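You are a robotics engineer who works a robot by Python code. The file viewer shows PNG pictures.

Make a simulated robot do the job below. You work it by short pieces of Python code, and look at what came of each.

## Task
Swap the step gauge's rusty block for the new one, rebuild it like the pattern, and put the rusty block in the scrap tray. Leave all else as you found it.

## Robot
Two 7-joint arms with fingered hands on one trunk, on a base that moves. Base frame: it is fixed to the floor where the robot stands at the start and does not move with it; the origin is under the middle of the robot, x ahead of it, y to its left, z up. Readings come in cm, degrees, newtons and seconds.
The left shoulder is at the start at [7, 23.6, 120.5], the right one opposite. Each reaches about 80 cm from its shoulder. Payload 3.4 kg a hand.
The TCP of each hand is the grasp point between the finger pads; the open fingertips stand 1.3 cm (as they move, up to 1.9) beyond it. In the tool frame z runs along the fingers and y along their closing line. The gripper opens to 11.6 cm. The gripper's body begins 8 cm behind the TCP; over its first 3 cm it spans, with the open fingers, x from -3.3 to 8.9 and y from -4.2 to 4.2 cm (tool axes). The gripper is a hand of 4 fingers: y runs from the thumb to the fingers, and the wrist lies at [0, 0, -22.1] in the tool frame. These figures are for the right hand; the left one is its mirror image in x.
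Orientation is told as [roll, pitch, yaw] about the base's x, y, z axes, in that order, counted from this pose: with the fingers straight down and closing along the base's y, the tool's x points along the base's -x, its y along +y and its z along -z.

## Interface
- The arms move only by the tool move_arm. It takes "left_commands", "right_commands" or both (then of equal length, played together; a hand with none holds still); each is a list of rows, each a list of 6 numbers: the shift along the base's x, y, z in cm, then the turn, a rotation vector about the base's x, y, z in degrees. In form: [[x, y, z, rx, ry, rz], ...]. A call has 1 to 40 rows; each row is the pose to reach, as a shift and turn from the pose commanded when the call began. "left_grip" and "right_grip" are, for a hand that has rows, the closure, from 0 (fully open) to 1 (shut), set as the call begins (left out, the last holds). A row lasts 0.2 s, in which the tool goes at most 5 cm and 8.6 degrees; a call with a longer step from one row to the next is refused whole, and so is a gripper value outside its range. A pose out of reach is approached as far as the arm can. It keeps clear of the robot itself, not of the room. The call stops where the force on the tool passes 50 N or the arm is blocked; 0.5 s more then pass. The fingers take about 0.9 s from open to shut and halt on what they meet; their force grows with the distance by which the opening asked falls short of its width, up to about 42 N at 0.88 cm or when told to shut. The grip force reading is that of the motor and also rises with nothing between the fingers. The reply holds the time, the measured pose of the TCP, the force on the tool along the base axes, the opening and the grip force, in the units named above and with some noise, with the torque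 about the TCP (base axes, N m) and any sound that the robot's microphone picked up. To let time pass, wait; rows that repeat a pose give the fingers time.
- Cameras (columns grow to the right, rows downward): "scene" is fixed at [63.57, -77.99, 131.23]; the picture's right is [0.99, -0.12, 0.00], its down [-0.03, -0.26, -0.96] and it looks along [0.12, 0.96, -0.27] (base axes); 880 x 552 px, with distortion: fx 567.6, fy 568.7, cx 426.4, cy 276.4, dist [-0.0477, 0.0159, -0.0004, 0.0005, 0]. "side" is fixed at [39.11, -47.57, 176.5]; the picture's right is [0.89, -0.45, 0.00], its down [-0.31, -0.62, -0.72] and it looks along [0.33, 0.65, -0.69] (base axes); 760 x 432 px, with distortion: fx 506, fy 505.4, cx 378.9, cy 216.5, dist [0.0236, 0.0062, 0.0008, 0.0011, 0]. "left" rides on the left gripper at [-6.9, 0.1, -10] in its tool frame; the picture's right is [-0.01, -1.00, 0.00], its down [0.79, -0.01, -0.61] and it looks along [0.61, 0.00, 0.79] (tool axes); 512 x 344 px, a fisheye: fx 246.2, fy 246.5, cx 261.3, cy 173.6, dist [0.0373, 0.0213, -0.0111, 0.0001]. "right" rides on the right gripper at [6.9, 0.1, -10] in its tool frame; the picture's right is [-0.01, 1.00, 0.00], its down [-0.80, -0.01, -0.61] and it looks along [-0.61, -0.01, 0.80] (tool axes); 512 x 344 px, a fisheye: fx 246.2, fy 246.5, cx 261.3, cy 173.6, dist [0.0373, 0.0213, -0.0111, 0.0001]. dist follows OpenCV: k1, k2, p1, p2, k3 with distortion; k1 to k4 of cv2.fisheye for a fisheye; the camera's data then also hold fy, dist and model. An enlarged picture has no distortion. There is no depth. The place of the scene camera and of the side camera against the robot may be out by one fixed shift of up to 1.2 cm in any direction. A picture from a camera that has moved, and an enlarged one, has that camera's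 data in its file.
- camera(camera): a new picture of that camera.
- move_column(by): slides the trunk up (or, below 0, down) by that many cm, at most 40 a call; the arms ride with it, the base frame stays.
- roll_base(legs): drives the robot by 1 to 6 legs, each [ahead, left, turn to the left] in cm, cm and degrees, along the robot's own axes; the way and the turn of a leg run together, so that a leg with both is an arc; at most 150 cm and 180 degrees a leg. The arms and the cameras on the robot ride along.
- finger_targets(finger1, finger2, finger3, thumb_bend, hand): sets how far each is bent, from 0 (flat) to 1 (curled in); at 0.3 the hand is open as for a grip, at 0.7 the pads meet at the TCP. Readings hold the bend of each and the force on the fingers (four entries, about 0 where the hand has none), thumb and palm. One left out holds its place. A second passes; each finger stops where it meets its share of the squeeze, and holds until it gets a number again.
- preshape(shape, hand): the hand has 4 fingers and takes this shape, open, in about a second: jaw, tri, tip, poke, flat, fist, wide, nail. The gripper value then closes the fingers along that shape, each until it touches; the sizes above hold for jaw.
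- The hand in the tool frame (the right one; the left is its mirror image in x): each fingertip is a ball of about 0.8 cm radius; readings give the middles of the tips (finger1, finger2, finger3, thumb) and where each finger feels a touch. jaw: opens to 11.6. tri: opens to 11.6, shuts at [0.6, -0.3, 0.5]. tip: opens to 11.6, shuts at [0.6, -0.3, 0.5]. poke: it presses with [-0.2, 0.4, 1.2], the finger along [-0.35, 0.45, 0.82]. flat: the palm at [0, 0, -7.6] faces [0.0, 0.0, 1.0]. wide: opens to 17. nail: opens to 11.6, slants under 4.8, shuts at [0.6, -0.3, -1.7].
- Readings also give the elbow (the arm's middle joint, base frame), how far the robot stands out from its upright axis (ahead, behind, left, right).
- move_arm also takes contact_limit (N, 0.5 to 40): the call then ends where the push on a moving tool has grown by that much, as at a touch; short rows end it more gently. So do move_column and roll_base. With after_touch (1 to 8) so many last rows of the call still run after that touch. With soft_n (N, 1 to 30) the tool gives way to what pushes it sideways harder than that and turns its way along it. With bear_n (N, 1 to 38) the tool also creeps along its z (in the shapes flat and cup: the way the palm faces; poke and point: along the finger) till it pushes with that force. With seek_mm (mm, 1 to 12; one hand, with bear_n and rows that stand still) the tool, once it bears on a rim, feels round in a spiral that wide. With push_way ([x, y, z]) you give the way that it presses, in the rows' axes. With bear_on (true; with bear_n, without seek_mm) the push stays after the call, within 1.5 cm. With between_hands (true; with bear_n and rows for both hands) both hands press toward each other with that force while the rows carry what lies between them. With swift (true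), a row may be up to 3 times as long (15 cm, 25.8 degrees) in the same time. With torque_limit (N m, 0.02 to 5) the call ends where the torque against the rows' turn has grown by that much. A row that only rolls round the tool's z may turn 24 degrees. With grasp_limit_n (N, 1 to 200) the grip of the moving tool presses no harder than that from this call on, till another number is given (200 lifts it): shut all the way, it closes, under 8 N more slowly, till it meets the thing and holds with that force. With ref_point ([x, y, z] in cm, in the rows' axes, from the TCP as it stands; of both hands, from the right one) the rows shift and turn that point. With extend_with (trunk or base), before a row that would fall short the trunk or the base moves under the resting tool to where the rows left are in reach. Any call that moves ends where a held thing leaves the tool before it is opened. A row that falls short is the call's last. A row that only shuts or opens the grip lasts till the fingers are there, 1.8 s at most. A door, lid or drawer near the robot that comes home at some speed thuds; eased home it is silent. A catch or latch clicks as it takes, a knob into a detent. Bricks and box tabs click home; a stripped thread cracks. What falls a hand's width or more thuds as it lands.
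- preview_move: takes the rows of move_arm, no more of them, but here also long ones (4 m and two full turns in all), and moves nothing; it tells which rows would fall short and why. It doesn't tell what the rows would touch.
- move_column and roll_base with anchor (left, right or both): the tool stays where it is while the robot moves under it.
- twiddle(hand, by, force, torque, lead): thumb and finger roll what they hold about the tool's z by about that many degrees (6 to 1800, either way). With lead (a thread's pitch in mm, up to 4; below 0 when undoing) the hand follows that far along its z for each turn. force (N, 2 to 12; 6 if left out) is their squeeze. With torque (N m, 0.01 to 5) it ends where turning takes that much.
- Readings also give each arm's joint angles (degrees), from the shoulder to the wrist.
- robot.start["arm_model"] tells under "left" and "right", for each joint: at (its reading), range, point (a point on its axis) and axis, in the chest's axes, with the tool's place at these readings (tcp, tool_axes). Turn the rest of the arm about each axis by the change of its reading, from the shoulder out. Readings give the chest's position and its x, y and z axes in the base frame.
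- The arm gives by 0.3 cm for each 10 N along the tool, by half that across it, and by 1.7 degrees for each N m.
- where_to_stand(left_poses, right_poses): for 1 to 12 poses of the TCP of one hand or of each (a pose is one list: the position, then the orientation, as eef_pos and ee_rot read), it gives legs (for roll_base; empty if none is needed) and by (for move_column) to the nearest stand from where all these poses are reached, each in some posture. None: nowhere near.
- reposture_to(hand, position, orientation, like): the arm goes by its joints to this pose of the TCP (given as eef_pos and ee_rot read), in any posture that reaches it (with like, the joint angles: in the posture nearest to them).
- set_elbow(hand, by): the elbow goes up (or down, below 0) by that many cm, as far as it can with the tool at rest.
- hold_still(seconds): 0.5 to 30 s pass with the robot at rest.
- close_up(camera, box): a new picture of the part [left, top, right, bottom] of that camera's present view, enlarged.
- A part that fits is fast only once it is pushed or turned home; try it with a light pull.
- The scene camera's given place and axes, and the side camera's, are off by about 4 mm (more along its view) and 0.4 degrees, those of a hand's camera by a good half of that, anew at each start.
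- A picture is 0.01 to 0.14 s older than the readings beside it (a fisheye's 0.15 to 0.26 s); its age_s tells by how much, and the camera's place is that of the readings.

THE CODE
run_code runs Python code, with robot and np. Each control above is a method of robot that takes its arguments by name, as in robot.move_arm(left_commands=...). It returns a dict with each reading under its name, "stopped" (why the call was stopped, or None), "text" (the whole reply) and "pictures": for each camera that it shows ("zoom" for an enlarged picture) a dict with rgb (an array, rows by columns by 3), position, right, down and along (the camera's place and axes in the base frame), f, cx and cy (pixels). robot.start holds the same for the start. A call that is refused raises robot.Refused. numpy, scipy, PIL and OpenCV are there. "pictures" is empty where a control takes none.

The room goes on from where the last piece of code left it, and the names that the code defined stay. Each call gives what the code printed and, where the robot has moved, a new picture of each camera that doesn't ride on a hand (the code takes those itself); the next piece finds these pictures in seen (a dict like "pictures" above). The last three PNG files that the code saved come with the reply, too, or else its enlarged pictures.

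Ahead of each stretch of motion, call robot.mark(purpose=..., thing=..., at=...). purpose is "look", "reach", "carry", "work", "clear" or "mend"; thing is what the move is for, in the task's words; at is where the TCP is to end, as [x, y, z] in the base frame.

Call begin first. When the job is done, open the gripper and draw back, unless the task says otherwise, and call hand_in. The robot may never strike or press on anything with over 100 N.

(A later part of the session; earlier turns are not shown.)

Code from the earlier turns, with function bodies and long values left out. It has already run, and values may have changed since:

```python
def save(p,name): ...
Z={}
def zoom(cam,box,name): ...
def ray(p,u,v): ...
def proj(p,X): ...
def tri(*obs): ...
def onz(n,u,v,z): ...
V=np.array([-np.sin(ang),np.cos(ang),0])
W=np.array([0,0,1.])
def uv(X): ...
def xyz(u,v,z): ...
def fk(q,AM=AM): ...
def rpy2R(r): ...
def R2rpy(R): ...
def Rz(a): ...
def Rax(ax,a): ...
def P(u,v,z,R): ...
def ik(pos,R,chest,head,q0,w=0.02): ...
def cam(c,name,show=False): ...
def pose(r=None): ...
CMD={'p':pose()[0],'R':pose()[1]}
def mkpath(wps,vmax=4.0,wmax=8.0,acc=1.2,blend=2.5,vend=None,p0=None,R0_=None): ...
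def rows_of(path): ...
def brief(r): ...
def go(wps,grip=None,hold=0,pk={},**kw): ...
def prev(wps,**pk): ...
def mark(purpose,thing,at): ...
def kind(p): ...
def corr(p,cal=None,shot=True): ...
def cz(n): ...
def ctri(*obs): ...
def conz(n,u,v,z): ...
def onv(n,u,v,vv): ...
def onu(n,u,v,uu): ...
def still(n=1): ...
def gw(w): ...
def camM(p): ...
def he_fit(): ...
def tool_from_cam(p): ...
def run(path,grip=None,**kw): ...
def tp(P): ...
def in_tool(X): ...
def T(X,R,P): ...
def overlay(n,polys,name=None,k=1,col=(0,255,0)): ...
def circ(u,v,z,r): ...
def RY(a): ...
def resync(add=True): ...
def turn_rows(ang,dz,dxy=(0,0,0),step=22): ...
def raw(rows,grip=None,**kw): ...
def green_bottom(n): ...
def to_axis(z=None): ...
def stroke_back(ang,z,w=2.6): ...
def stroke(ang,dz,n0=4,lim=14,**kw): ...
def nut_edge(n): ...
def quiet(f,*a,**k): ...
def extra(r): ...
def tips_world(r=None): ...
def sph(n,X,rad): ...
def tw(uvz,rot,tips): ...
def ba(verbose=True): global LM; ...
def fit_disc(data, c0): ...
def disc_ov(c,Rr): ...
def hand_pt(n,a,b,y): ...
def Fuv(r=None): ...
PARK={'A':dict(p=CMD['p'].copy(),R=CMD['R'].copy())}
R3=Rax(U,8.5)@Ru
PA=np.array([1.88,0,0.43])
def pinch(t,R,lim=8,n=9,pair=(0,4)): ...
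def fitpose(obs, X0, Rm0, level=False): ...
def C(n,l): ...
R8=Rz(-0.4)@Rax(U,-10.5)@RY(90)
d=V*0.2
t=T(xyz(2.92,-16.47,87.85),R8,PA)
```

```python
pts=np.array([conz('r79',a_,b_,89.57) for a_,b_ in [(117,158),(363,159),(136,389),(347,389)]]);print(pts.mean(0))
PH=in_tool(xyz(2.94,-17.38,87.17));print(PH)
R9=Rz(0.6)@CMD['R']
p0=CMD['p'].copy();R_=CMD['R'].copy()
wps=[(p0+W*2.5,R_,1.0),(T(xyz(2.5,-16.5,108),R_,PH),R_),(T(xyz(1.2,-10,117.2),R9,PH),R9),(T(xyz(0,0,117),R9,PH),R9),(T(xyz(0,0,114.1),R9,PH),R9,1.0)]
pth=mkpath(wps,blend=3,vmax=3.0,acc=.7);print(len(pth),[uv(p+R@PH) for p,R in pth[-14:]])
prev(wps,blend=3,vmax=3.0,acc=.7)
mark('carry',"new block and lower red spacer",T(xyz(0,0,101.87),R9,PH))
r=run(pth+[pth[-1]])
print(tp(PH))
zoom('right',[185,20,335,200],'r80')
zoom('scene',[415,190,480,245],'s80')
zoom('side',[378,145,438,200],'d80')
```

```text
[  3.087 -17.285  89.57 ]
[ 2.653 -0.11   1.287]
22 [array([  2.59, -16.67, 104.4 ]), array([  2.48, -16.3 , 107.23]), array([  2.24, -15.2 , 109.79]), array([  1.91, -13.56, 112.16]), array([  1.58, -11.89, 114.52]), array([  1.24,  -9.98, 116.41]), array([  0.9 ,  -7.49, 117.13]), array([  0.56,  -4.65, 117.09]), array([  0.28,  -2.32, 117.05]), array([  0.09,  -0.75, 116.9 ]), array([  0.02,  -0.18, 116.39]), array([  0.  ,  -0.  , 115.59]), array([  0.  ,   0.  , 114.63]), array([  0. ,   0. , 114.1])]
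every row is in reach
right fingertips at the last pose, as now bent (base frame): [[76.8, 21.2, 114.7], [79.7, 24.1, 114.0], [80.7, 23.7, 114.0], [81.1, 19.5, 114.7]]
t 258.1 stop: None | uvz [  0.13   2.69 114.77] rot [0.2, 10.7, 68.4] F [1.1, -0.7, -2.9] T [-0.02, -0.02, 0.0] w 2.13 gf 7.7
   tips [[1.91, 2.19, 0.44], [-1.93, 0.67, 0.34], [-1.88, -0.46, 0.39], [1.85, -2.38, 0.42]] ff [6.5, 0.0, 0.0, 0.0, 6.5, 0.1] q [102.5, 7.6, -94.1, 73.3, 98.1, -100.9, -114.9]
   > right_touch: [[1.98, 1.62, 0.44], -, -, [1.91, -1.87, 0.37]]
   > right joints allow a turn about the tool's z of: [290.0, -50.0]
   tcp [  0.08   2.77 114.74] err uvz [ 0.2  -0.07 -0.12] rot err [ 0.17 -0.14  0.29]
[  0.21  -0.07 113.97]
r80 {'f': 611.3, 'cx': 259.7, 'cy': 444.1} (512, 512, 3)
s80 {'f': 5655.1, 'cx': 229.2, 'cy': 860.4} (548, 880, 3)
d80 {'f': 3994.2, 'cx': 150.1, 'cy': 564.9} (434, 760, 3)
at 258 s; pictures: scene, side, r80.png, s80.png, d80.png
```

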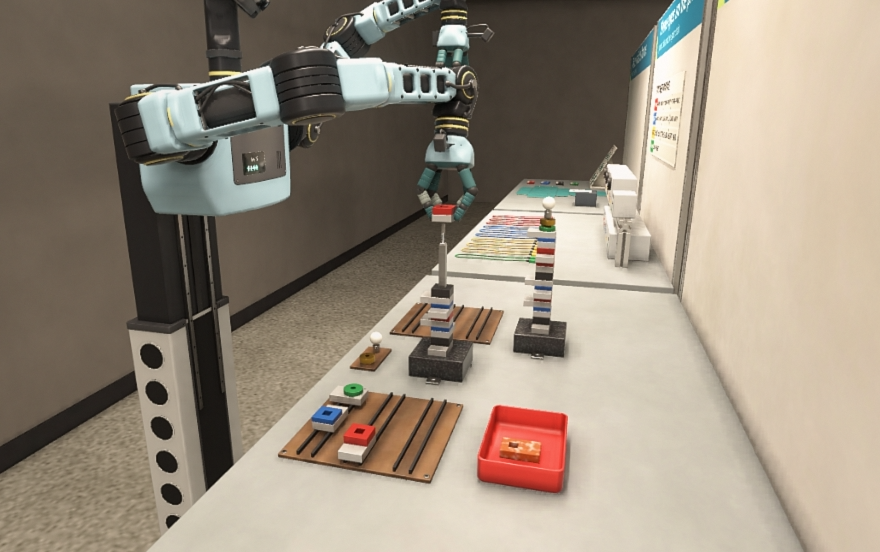

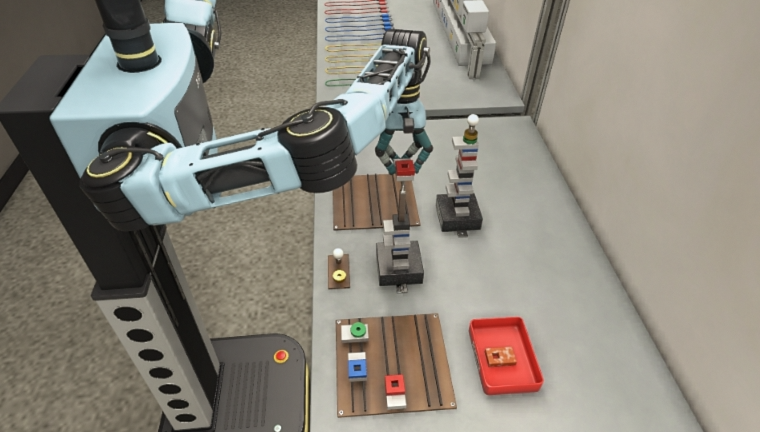

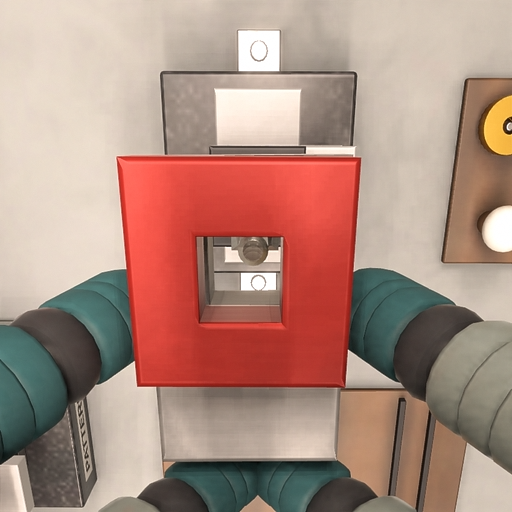

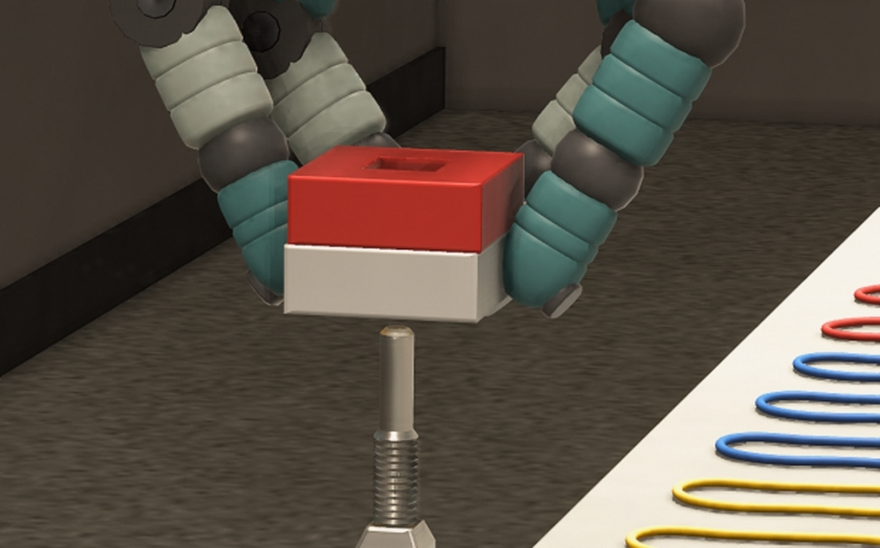

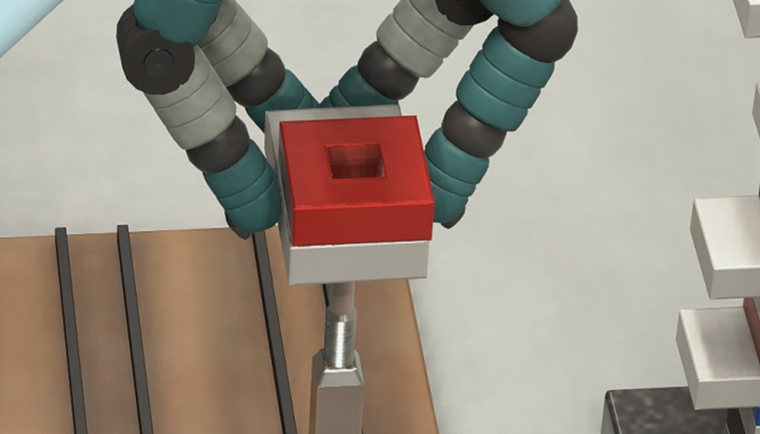

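```python
import inspect
print(PARK)
print('PH',PH,'tp',tp(PH))
zoom('scene',[405,180,490,245],'s81')
zoom('side',[368,135,448,205],'d81')
zoom('right',[185,20,335,200],'r81')
```

```text
{'A': {'p': array([61.293,  7.053, 88.623]), 'R': array([[-0.926,  0.378,  0.003],
       [ 0.378,  0.926, -0.002],
       [-0.004, -0.   , -1.   ]])}, 'B': {'p': array([58.837, -0.012, 88.254]), 'R': array([[ 0.381,  0.924,  0.007],
       [ 0.924, -0.381,  0.005],
       [ 0.007,  0.004, -1.   ]])}, 'C': {'p': array([61.93 , -9.779, 87.935]), 'R': array([[ 0.37 ,  0.927,  0.053],
       [ 0.917, -0.374,  0.14 ],
       [ 0.15 , -0.003, -0.989]])}, 'D': {'p': array([ 68.779, -12.937,  88.139]), 'R': array([[ 0.361,  0.927,  0.099],
       [ 0.894, -0.375,  0.247],
       [ 0.266, -0.001, -0.964]])}}
PH [ 2.653 -0.11   1.287] tp [  0.21  -0.07 113.97]
s81 {'f': 4784.5, 'cx': 261.7, 'cy': 812.4} (548, 880, 3)
d81 {'f': 3137.1, 'cx': 199.7, 'cy': 505.6} (434, 760, 3)
r81 {'f': 611.3, 'cx': 259.7, 'cy': 444.1} (512, 512, 3)
at 258 s; pictures: s81.png, d81.png, r81.png
```

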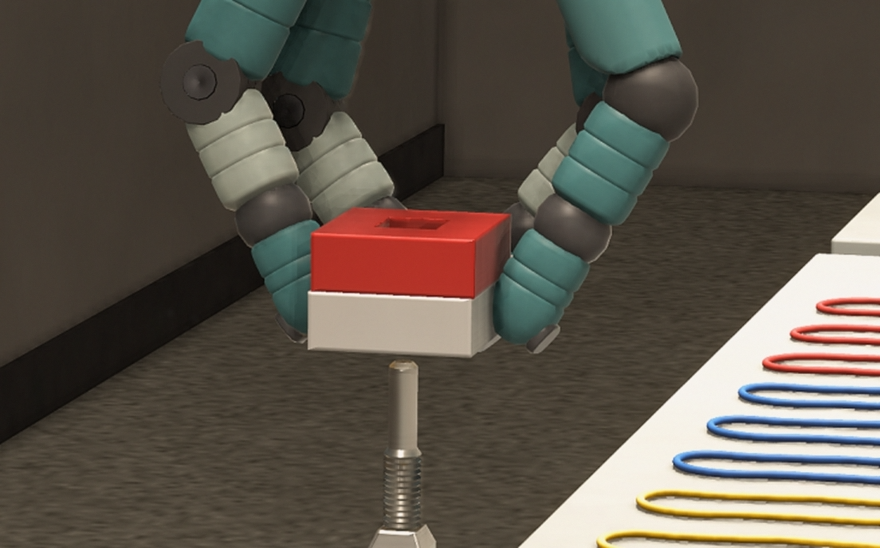

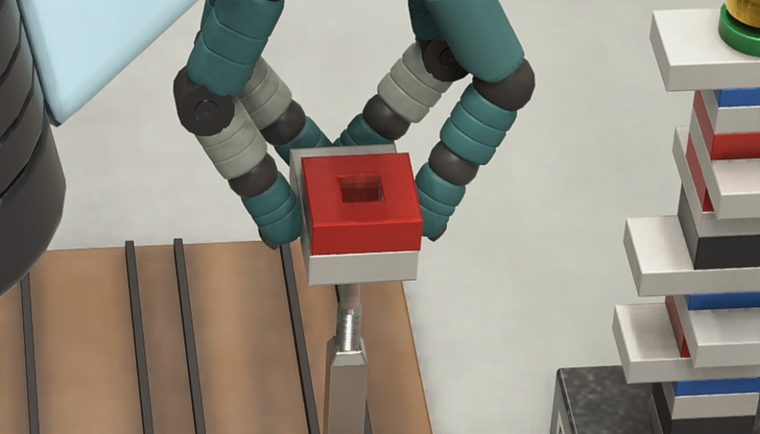

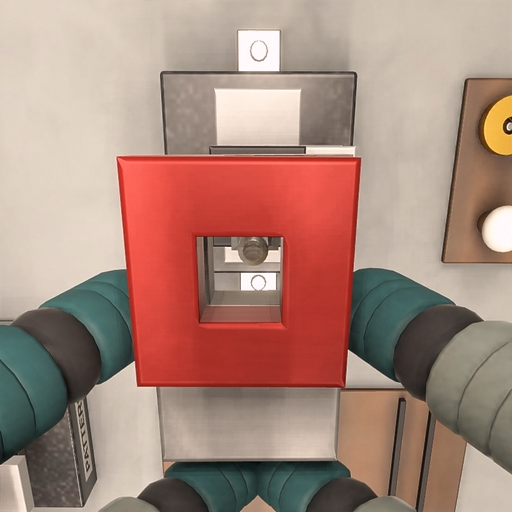

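```python
print(T(xyz(0,0,113),R9,PH))
print(CMD if not isinstance(CMD,dict) else {k:v for k,v in CMD.items()})
zoom('right',[230,80,285,140],'r82')
print(Z['r82'].keys())
```

```text
[ 79.479  22.287 113.764]
{'p': array([ 79.635,  22.143, 114.745]), 'R': array([[-0.361, -0.93 , -0.071],
       [-0.914,  0.367, -0.172],
       [ 0.186,  0.003, -0.983]])}
r82 {'f': 1910.0, 'cx': 287.2, 'cy': 767.3} (512, 512, 3)
dict_keys(['position', 'right', 'down', 'along', 'f', 'cx', 'cy', 'age_s', 'rgb'])
at 258 s; pictures: r82.png
```

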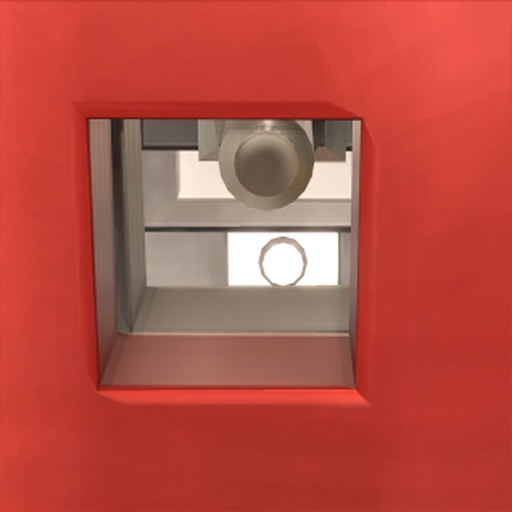

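```python
print('stud',conz('r82',266,161,113.46))
print('hole edge L',conz('r82',147,287,113.97),'R',conz('r82',351,287,113.97))
print('spacer hole bottom',conz('r82',119,334,115.17),conz('r82',350,335,115.17))
print('spacer top',conz('r82',98,386,116.37),conz('r82',356,387,116.37),conz('r82',89,118,116.37),conz('r82',361,119,116.37))
```

```text
stud [  0.13   0.02 113.46]
hole edge L [  0.86   0.69 113.97] R [ -0.4    0.68 113.97]
spacer hole bottom [  0.94   0.69 115.17] [ -0.36   0.69 115.17]
spacer top [  0.94   0.66 116.37] [ -0.36   0.66 116.37] [  0.94  -0.64 116.37] [ -0.35  -0.63 116.37]
at 258 s; pictures: none, as the robot has not moved
```

```python
mark('carry','new block with its red spacer',T(xyz(0.07,-0.05,101.87),R9,PH))
p0=CMD['p'].copy(); Rn=CMD['R'].copy()
tgt=T(xyz(0.15,-0.07,110.45),R9,PH)
n=7
path=[(p0+(tgt-p0)*(i+1)/n,R9) for i in range(n)]
r=run(path,contact_limit=3)
print(r['stopped'],tp(PH),Fuv())
zoom('scene',[405,205,490,260],'s83')
zoom('right',[225,70,290,145],'r83')
```

```text
t 260.1 stop: None | uvz [ -0.08   2.95 111.12] rot [0.2, 10.9, 68.0] F [0.6, -0.2, -2.2] T [0.04, 0.03, 0.02] w 2.13 gf 7.4
   tips [[1.91, 2.19, 0.44], [-1.93, 0.67, 0.34], [-1.88, -0.46, 0.39], [1.85, -2.38, 0.42]] ff [6.4, 0.0, 0.1, 0.0, 6.4, 0.1] q [98.9, 8.0, -95.7, 74.8, 95.5, -97.9, -113.4]
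   > right_touch: [[1.93, 1.6, 0.42], -, -, [1.97, -1.73, 0.53]]
   > right joints allow a turn about the tool's z of: [290.0, -50.0]
   tcp [ -0.06   2.83 111.18] err uvz [-0.09  0.06 -0.04] rot err [ 0.04 -0.06 -0.17]
None [  0.05  -0.01 110.41] [ 0.63  0.04 -2.2 ]
s83 {'f': 5664.0, 'cx': 228.9, 'cy': 711.5} (548, 880, 3)
r83 {'f': 1552.6, 'cx': 281.7, 'cy': 692.4} (512, 512, 3)
at 260 s; pictures: scene, side, s83.png, r83.png
```

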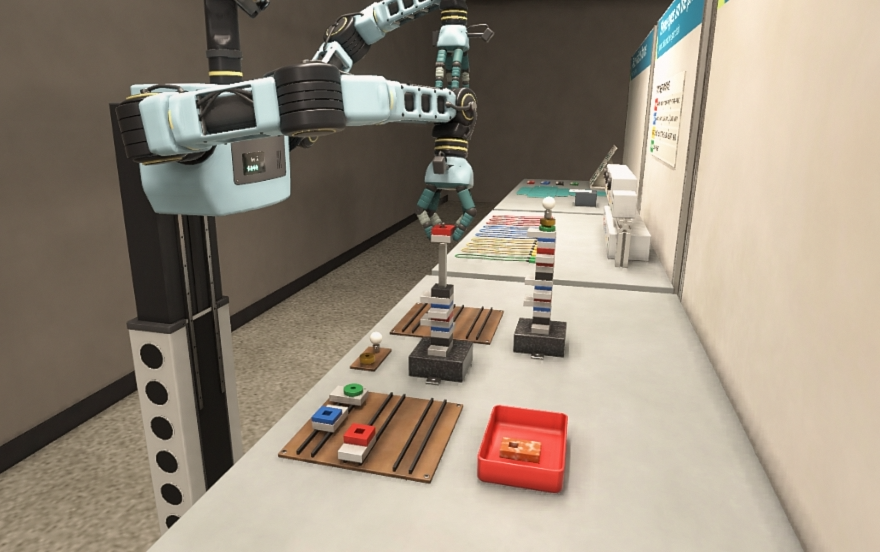

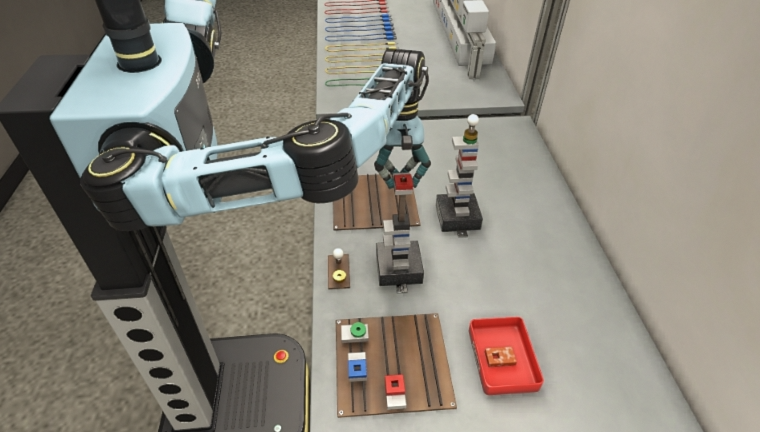

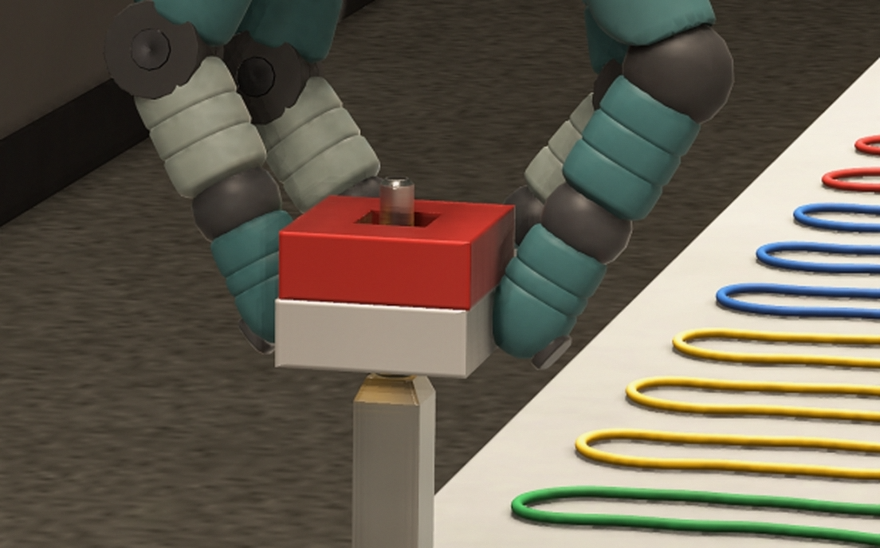

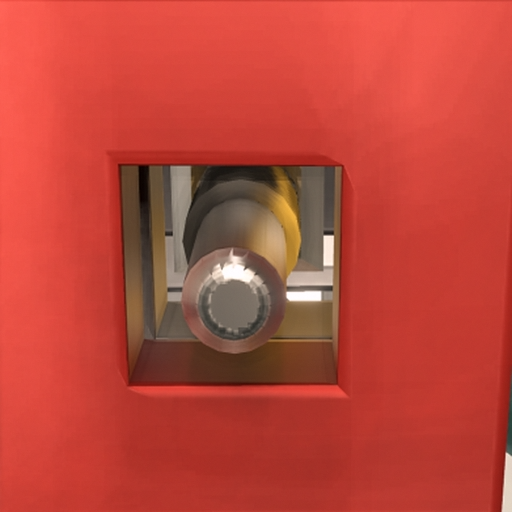

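```python
print('stud',conz('r83',234,300,113.46))
print('hole edge L',conz('r83',167,303,110.41),'R',conz('r83',331,303,110.41))
print('spacer top',conz('r83',129,384,112.81),conz('r83',338,385,112.81),conz('r83',119,165,112.81),conz('r83',342,166,112.81))
print('post sh',conz('r83',174,271,109.6),conz('r83',323,271,109.6))
```

```text
stud [  0.18  -0.11 113.46]
hole edge L [  0.78   0.57 110.41] R [ -0.47   0.58 110.41]
spacer top [  0.87   0.54 112.81] [ -0.44   0.56 112.81] [  0.86  -0.76 112.81] [ -0.46  -0.75 112.81]
post sh [  0.77   0.49 109.6 ] [ -0.43   0.5  109.6 ]
at 260 s; pictures: none, as the robot has not moved
```

```python
p0=CMD['p'].copy(); Rn=CMD['R'].copy()
dz=[0.3,0.6,0.9,1.3]+list(np.arange(1.8,8.31,0.5))
print(dz)
d=xyz(0,-0.03,0)-xyz(0,0,0)
rows=[[*(d*min(1,(i+1)/2))[:2],-z,0,0,0] for i,z in enumerate(dz)]
r=raw(rows,contact_limit=3)
print(r['stopped'],tp(PH),Fuv())
zoom('scene',[400,235,490,310],'s84')
zoom('side',[368,175,448,245],'d84')
cam('right','r84',show=True)
```

```text
[0.3, 0.6, 0.9, 1.3, np.float64(1.8), np.float64(2.3), np.float64(2.8), np.float64(3.2999999999999994), np.float64(3.799999999999999), np.float64(4.299999999999999), np.float64(4.799999999999999), np.float64(5.299999999999998), np.float64(5.799999999999998), np.float64(6.299999999999998), np.float64(6.799999999999998), np.float64(7.299999999999997), np.float64(7.799999999999997), np.float64(8.299999999999997)]
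t 264.2 stop: None | uvz [ -0.05   2.7  102.96] rot [0.3, 10.9, 68.0] F [0.1, 0.6, -1.9] T [0.03, -0.02, 0.01] w 2.12 gf 8.1
   tips [[2.01, 2.09, 0.37], [-1.93, 0.67, 0.34], [-1.88, -0.46, 0.39], [1.85, -2.38, 0.42]] ff [7.1, 0.0, 0.0, 0.0, 7.1, 0.1] q [90.7, 7.4, -100.3, 74.2, 89.5, -90.3, -112.6]
   > right_touch: [[1.93, 1.69, 0.44], -, -, [1.85, -1.87, 0.41]]
   > right joints allow a turn about the tool's z of: [280.0, -50.0]
   tcp [ -0.11   2.76 103.01]
None [  0.    -0.09 102.25] [-0.13  0.59 -1.9 ]
s84 {'f': 4155.8, 'cx': 303.9, 'cy': 302.6} (548, 880, 3)
d84 {'f': 3133.5, 'cx': 199.9, 'cy': 257.4} (434, 760, 3)
at 264 s; pictures: scene, side, s84.png, d84.png, r84.png
```

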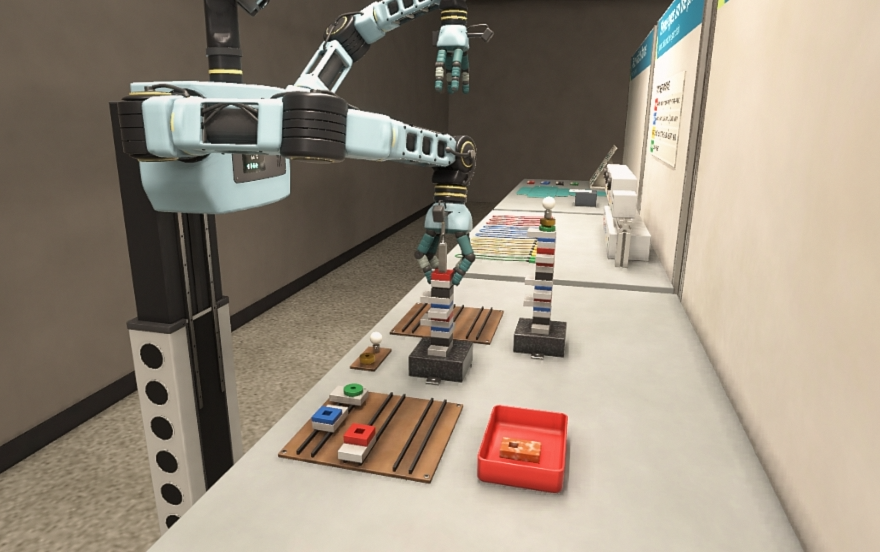

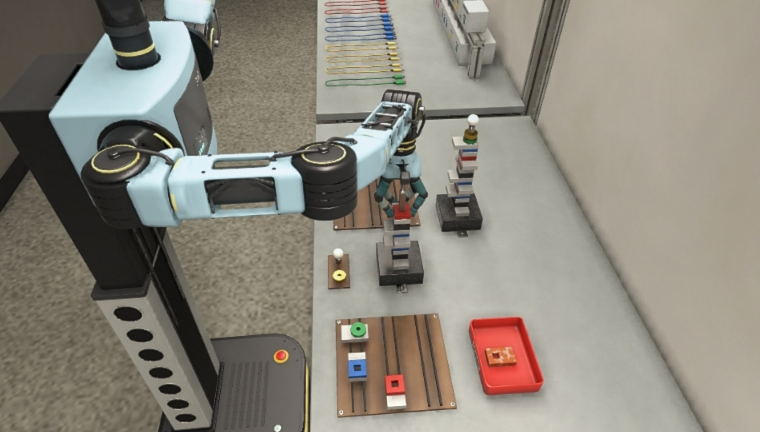

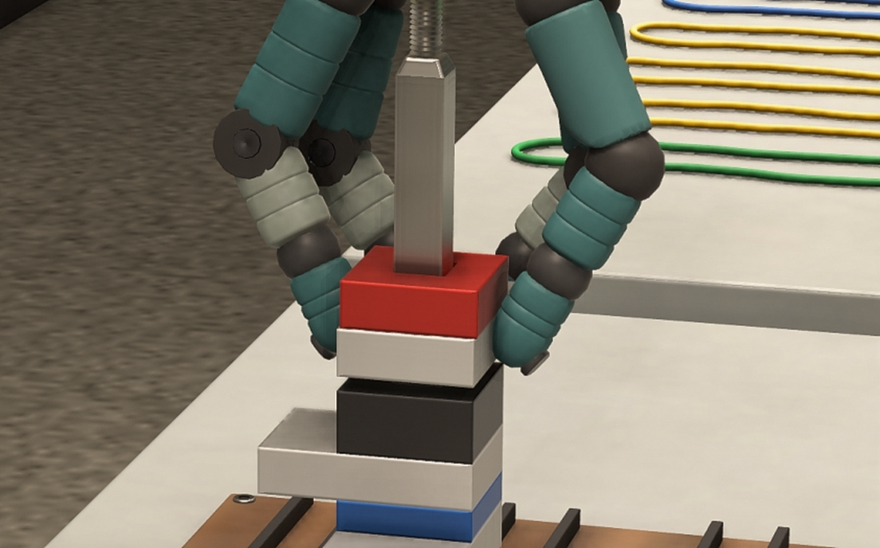

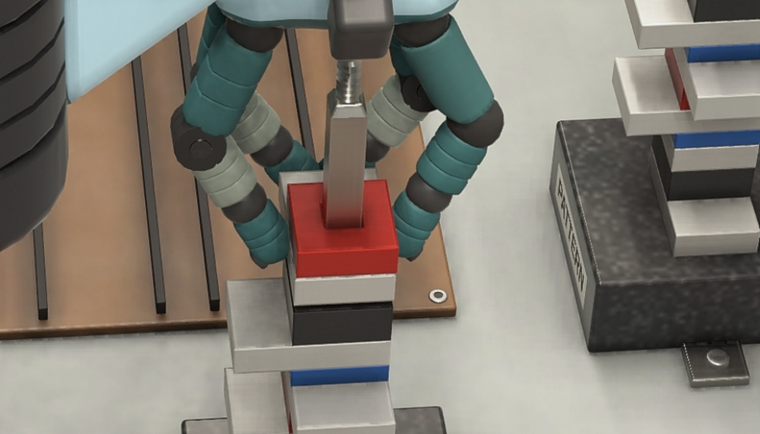

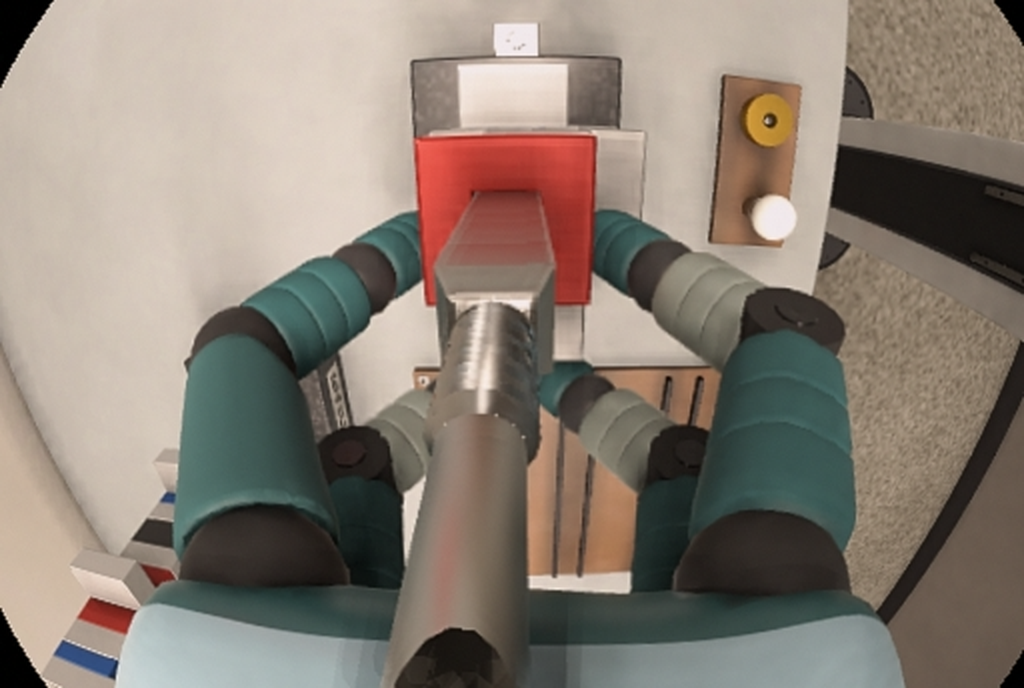

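```python
r=raw([[0,0,-0.12,0,0,0],[0,0,-0.24,0,0,0],[0,0,-0.36,0,0,0]],contact_limit=2)
print(r['stopped'],tp(PH),Fuv())
zoom('scene',[415,260,475,300],'s85')
```

```text
t 265.1 stop: None | uvz [ -0.06   2.68 102.7 ] rot [0.2, 10.9, 68.0] F [0.3, 0.6, -0.8] T [-0.01, -0.02, 0.03] w 2.12 gf 7.8
   tips [[2.01, 2.09, 0.37], [-1.93, 0.67, 0.34], [-1.88, -0.46, 0.39], [1.85, -2.38, 0.42]] ff [7.3, 0.0, 0.1, 0.0, 7.0, 0.0] q [90.3, 7.3, -100.5, 73.9, 89.1, -90.0, -112.6]
   > right_touch: [[1.89, 1.59, 0.43], -, -, [1.92, -1.81, 0.38]]
   > right joints allow a turn about the tool's z of: [280.0, -60.0]
   tcp [ -0.06   2.68 102.72]
None [  0.05  -0.17 101.96] [ 0.05  0.67 -0.8 ]
s85 {'f': 7803.1, 'cx': 183.9, 'cy': 224.7} (548, 880, 3)
at 265 s; pictures: scene, side, s85.png
```

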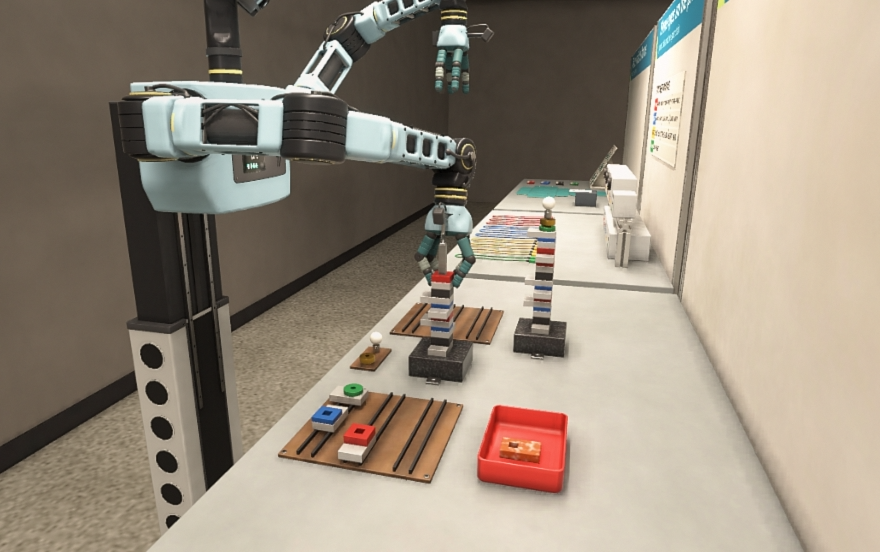

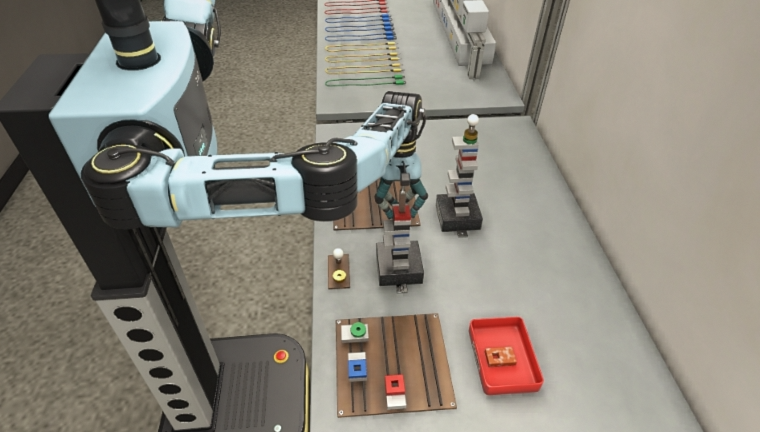

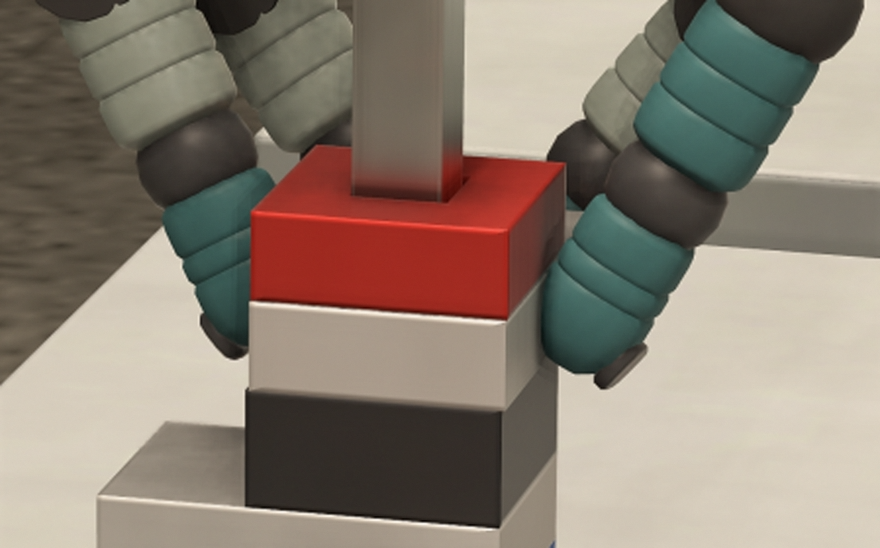

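```python
zoom('scene',[325,415,395,470],'s86')
zoom('side',[370,365,420,415],'d86')
print(R3, uv(PARK['C']['p']))
```

```text
s86 {'f': 5568.6, 'cx': 1095.8, 'cy': -1361.5} (548, 880, 3)
d86 {'f': 4432.3, 'cx': 239.8, 'cy': -1298.7} (434, 760, 3)
[[ 0.372  0.927  0.056]
 [ 0.916 -0.376  0.137]
 [ 0.148  0.    -0.989]] [ -4.31 -33.46  87.93]
at 265 s; pictures: s86.png, d86.png
```

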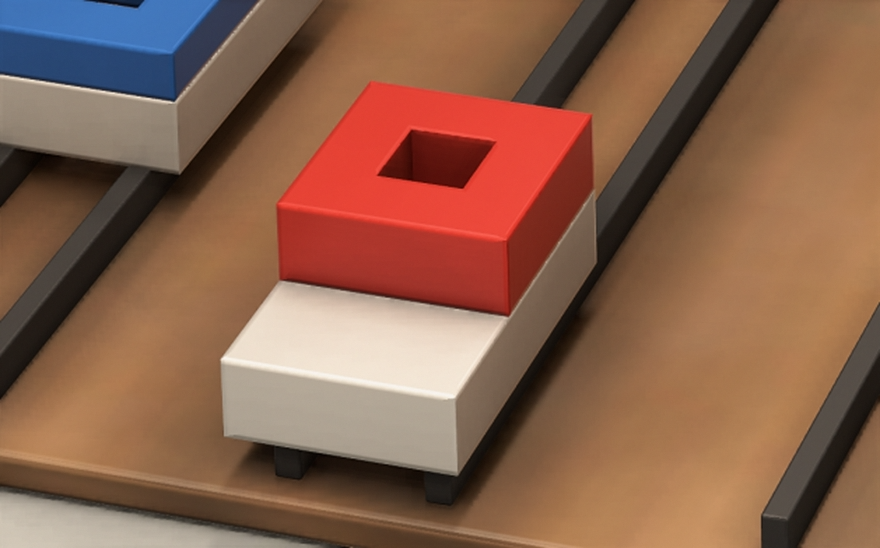

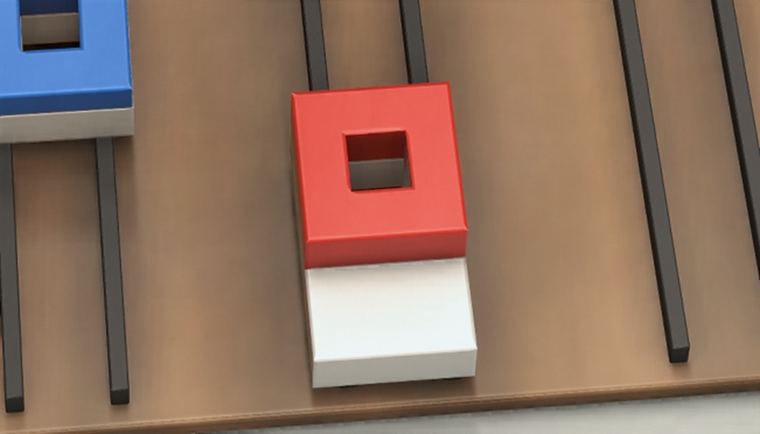

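```python
for a,b in [((370,82),(292,94)),((592,114),(449,83)),((507,239),(467,229)),((277,206),(304,241))]:
    print('red',ctri(('s86',*a),('d86',*b)), conz('s86',*a,89.57), conz('d86',*b,89.57))
for a,b in [((221,358),(312,361)),((456,398),(477,348))]:
    print('blk',ctri(('s86',*a),('d86',*b)), conz('s86',*a,88.37), conz('d86',*b,88.37))
print('blk far', conz('s86',596,190,88.37))
```

```text
red (array([ -5.92, -28.94,  89.59]), [0.0, 0.0]) [ -5.92 -28.92  89.57] [ -5.91 -28.93  89.57]
red (array([ -2.53, -28.94,  89.6 ]), [0.01, 0.01]) [ -2.54 -28.88  89.57] [ -2.54 -28.93  89.57]
red (array([ -2.54, -32.27,  89.58]), [0.01, 0.01]) [ -2.54 -32.25  89.57] [ -2.54 -32.27  89.57]
red (array([ -5.95, -32.23,  89.51]), [0.01, 0.01]) [ -5.9  -32.32  89.57] [ -5.97 -32.27  89.57]
blk (array([ -5.94, -34.29,  88.38]), [0.02, 0.02]) [ -5.95 -34.25  88.37] [ -5.96 -34.3   88.37]
blk (array([ -2.52, -34.28,  88.37]), [0.0, 0.0]) [ -2.52 -34.28  88.37] [ -2.52 -34.28  88.37]
blk far [ -2.5  -28.91  88.37]
at 265 s; pictures: none, as the robot has not moved
```

```python
pC=T(xyz(-4.23,-31.54,87.82),R3,PA)
print(uv(pC))
p0=CMD['p'].copy()
wps=[(p0+np.array([0,0,14.0]),R9),
     (xyz(-3,-14,113),RY(0)),
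     (pC+np.array([0,0,11.0]),R3),
     (pC+np.array([0,0,2.5]),R3)]
path=mkpath(wps,vmax=4.2,blend=2.0)
print(len(path))
for p,R in path: print(uv(p), np.round(np.degrees(np.arctan2(-R[1,0],-R[0,0])),0), np.round(np.degrees(np.arccos(-R[2,2])),1))
print(prev(wps,vmax=4.2,blend=2.0))
```

```text
[ -4.23 -33.46  87.97]
31
[ -0.06   2.68 103.79] 68.0 10.8
[ -0.06   2.68 106.05] 68.0 10.8
[ -0.06   2.68 109.5 ] 68.0 10.9
[ -0.06   2.68 113.66] 68.0 10.9
[ -0.13   2.25 116.53] 66.0 10.7
[ -0.39   0.82 116.31] 58.0 9.9
[ -0.64  -0.64 115.98] 50.0 9.1
[ -0.9   -2.1  115.66] 42.0 8.2
[ -1.16  -3.56 115.33] 34.0 7.3
[ -1.42  -5.02 115.  ] 26.0 6.3
[ -1.67  -6.48 114.68] 18.0 5.3
[ -1.93  -7.95 114.35] 11.0 4.3
[ -2.19  -9.41 114.03] 3.0 3.3
[ -2.45 -10.87 113.7 ] -5.0 2.3
[ -2.71 -12.33 113.37] -13.0 1.2
[ -2.95 -13.81 112.99] -21.0 0.2
[ -3.09 -15.47 111.94] -29.0 0.7
[ -3.2  -17.18 110.7 ] -37.0 1.5
[ -3.31 -18.9  109.47] -45.0 2.4
[ -3.42 -20.61 108.23] -53.0 3.2
[ -3.53 -22.33 107.  ] -60.0 4.0
[ -3.63 -24.04 105.76] -68.0 4.7
[ -3.74 -25.76 104.52] -76.0 5.5
[ -3.85 -27.47 103.29] -84.0 6.2
[ -3.96 -29.19 102.05] -92.0 6.9
[ -4.07 -30.9  100.81] -100.0 7.6
[ -4.18 -32.62  99.58] -108.0 8.2
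[ -4.23 -33.46  96.88] -112.0 8.5
[ -4.23 -33.46  93.56] -112.0 8.5
[ -4.23 -33.46  91.42] -112.0 8.5
[ -4.23 -33.46  90.47] -112.0 8.5
right hand would fall short: row 28, 29, 30, 31 (row 28: joint 3, 7 at its end (1 is at the shoulder); short by 1.2 cm and 145.0 degrees; another posture of the arm reaches the last pose; with extend_with the robot looks for a place from which the rows are in reach)
right fingertips at the last pose, as now bent (base frame): [[64.8, -8.7, 90.2], [62.0, -11.6, 89.7], [60.9, -11.2, 89.7], [60.6, -7.0, 90.2]]
None
at 265 s; pictures: scene, side
```

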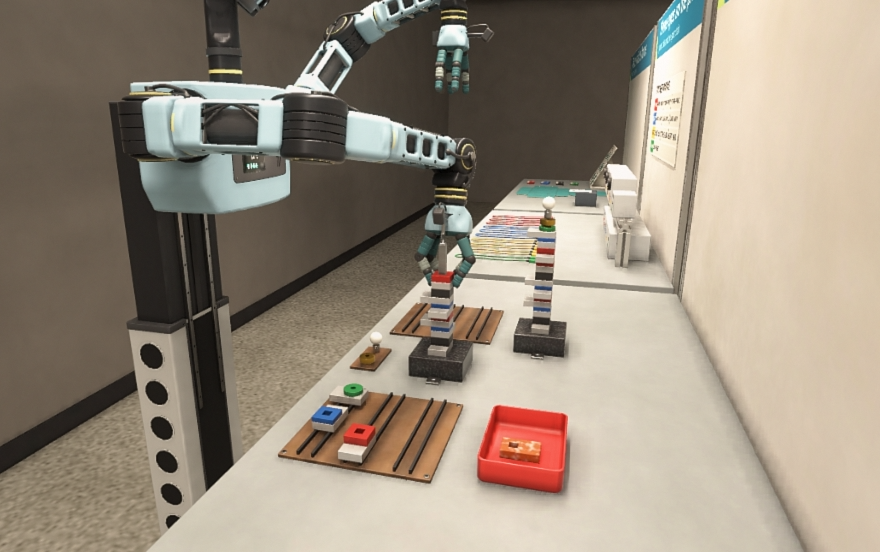

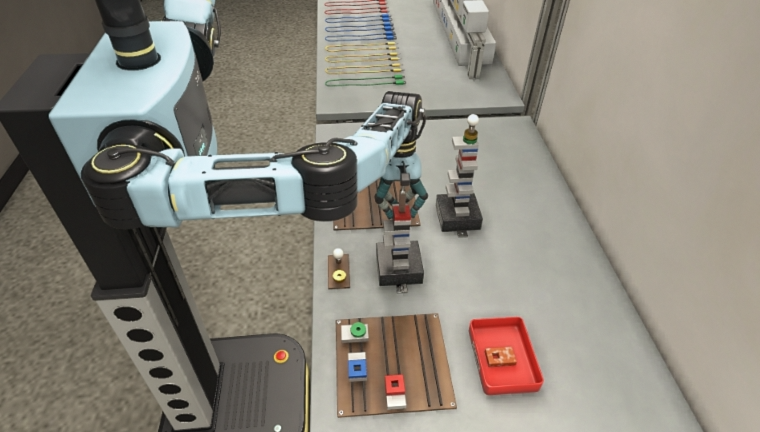

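```python
from scipy.spatial.transform import Rotation as Rot_
def rows_of(path):
    p0=CMD['p']; R0=CMD['R']; out=[]; last=np.zeros(3)
    for p,R in path:
        rv=Rot_.from_matrix(R@R0.T).as_rotvec()
        n=np.linalg.norm(rv)
        if n>1e-6:
            alt=rv*(1-2*np.pi/n)
            if np.linalg.norm(alt-last)<np.linalg.norm(rv-last): rv=alt
        last=rv
        out.append([float(x) for x in list(p-p0)+list(np.degrees(rv))])
    return out
wps=[(p0+np.array([0,0,14.5]),R9),
     (xyz(-2,-12,115.5),RY(0)),
     (pC+np.array([0,0,10.0]),R3),
     (pC+np.array([0,0,2.5]),R3)]
path=mkpath(wps,vmax=4.2,blend=2.0)
rows=[[0]*6]*2+rows_of(path)
print(len(rows)); print(np.round(rows[-8:],1))
print(robot.preview_move(right_commands=rows)['text'])
```

```text
33
[[ -14.1  -25.7    1.     0.9   -6.9 -150.6]
 [ -15.   -27.4   -0.6    0.3   -6.1 -158.5]
 [ -15.9  -29.    -2.1   -0.4   -5.1 -166.4]
 [ -16.8  -30.7   -3.6   -1.1   -4.1 -174.3]
 [ -17.4  -31.9   -5.9   -1.7   -3.3 -180. ]
 [ -17.5  -31.9   -9.2   -1.7   -3.3 -180. ]
 [ -17.5  -31.9  -11.3   -1.7   -3.3 -180. ]
 [ -17.5  -31.9  -12.3   -1.7   -3.3 -180. ]]
every row is in reach
right fingertips at the last pose, as now bent (base frame): [[64.8, -8.7, 90.2], [62.0, -11.6, 89.7], [60.9, -11.2, 89.7], [60.6, -7.0, 90.2]]
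at 265 s; pictures: scene, side
```

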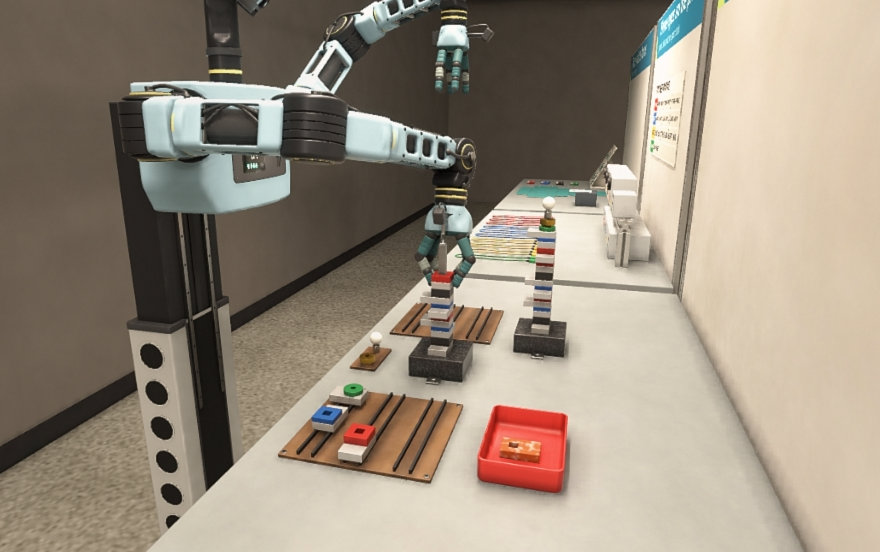

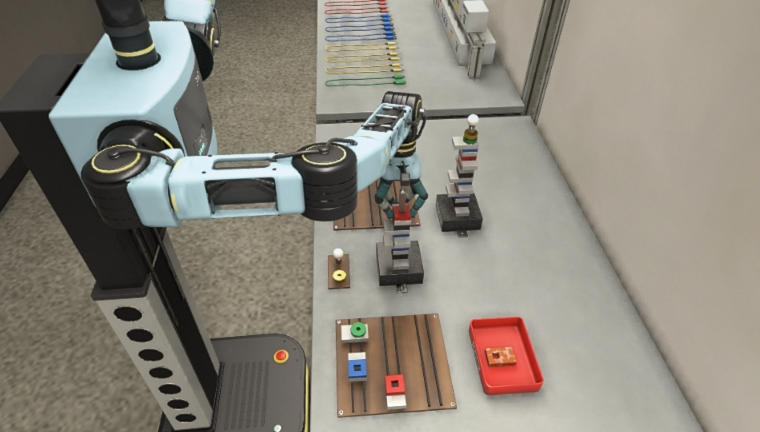

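```python
mark('clear','new block',p0+np.array([0,0,14.3]))
path=mkpath([(p0+np.array([0,0,14.3]),CMD['R'])],vmax=4.2)
r=raw([[0]*6]*2+rows_of(path),grip=gw(4.6))
if r['stopped'] is None:
    mark('reach','block with the upper red spacer',pC)
    wps=[(xyz(-2,-12,115.5),RY(0)),(pC+np.array([0,0,10.0]),R3),(pC+np.array([0,0,2.5]),R3)]
    path=mkpath(wps,vmax=4.2,blend=2.0)
    r=raw(rows_of(path))
    print(tp(PA), np.degrees(Rot_.from_matrix(CMD['R']@R3.T).as_rotvec()))
    zoom('right',[185,20,335,200],'r87')
    zoom('scene',[320,400,400,470],'s87')
    zoom('scene',[405,230,480,300],'s87b')
```

```text
t 268.3 stop: None | uvz [  0.     2.76 116.8 ] rot [0.2, 10.9, 68.0] F [0.3, 0.5, -0.1] T [0.0, 0.0, 0.03] w 4.6 gf 0.0
   tips [[1.9, 3.16, 0.51], [-1.88, 3.14, 0.39], [-1.91, -3.11, 0.48], [1.93, -3.13, 0.49]] ff [0.0, 0.0, 0.0, 0.1, 0.0, 0.1] q [104.0, 7.2, -92.6, 72.1, 99.0, -103.3, -115.0]
   > right joints allow a turn about the tool's z of: [290.0, -50.0]
   tcp [ -0.     2.76 116.82]
t 275.2 stop: None | uvz [ -4.37 -33.5   90.55] rot [0.2, 8.7, -111.9] F [-0.9, 1.0, 0.1] T [0.01, 0.0, -0.01] w 4.59 gf 0.0
   tips [[1.9, 3.16, 0.51], [-1.88, 3.14, 0.39], [-1.91, -3.11, 0.48], [1.93, -3.13, 0.49]] ff [0.1, 0.0, 0.0, 0.0, 0.0, 0.0] q [82.4, 70.5, -111.2, 90.6, 96.1, -58.4, 17.3]
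   > right joints allow a turn about the tool's z of: [150.0, -190.0]
   tcp [ -4.34 -33.47  90.63]
[ -4.34 -31.55  90.49] [ 0.114 -0.241  0.142]
r87 {'f': 611.3, 'cx': 259.7, 'cy': 444.1} (512, 512, 3)
s87 {'f': 4381.0, 'cx': 955.9, 'cy': -954.9} (548, 880, 3)
s87b {'f': 4456.2, 'cx': 313.6, 'cy': 363.5} (548, 880, 3)
at 275 s; pictures: scene, side, r87.png, s87.png, s87b.png
```

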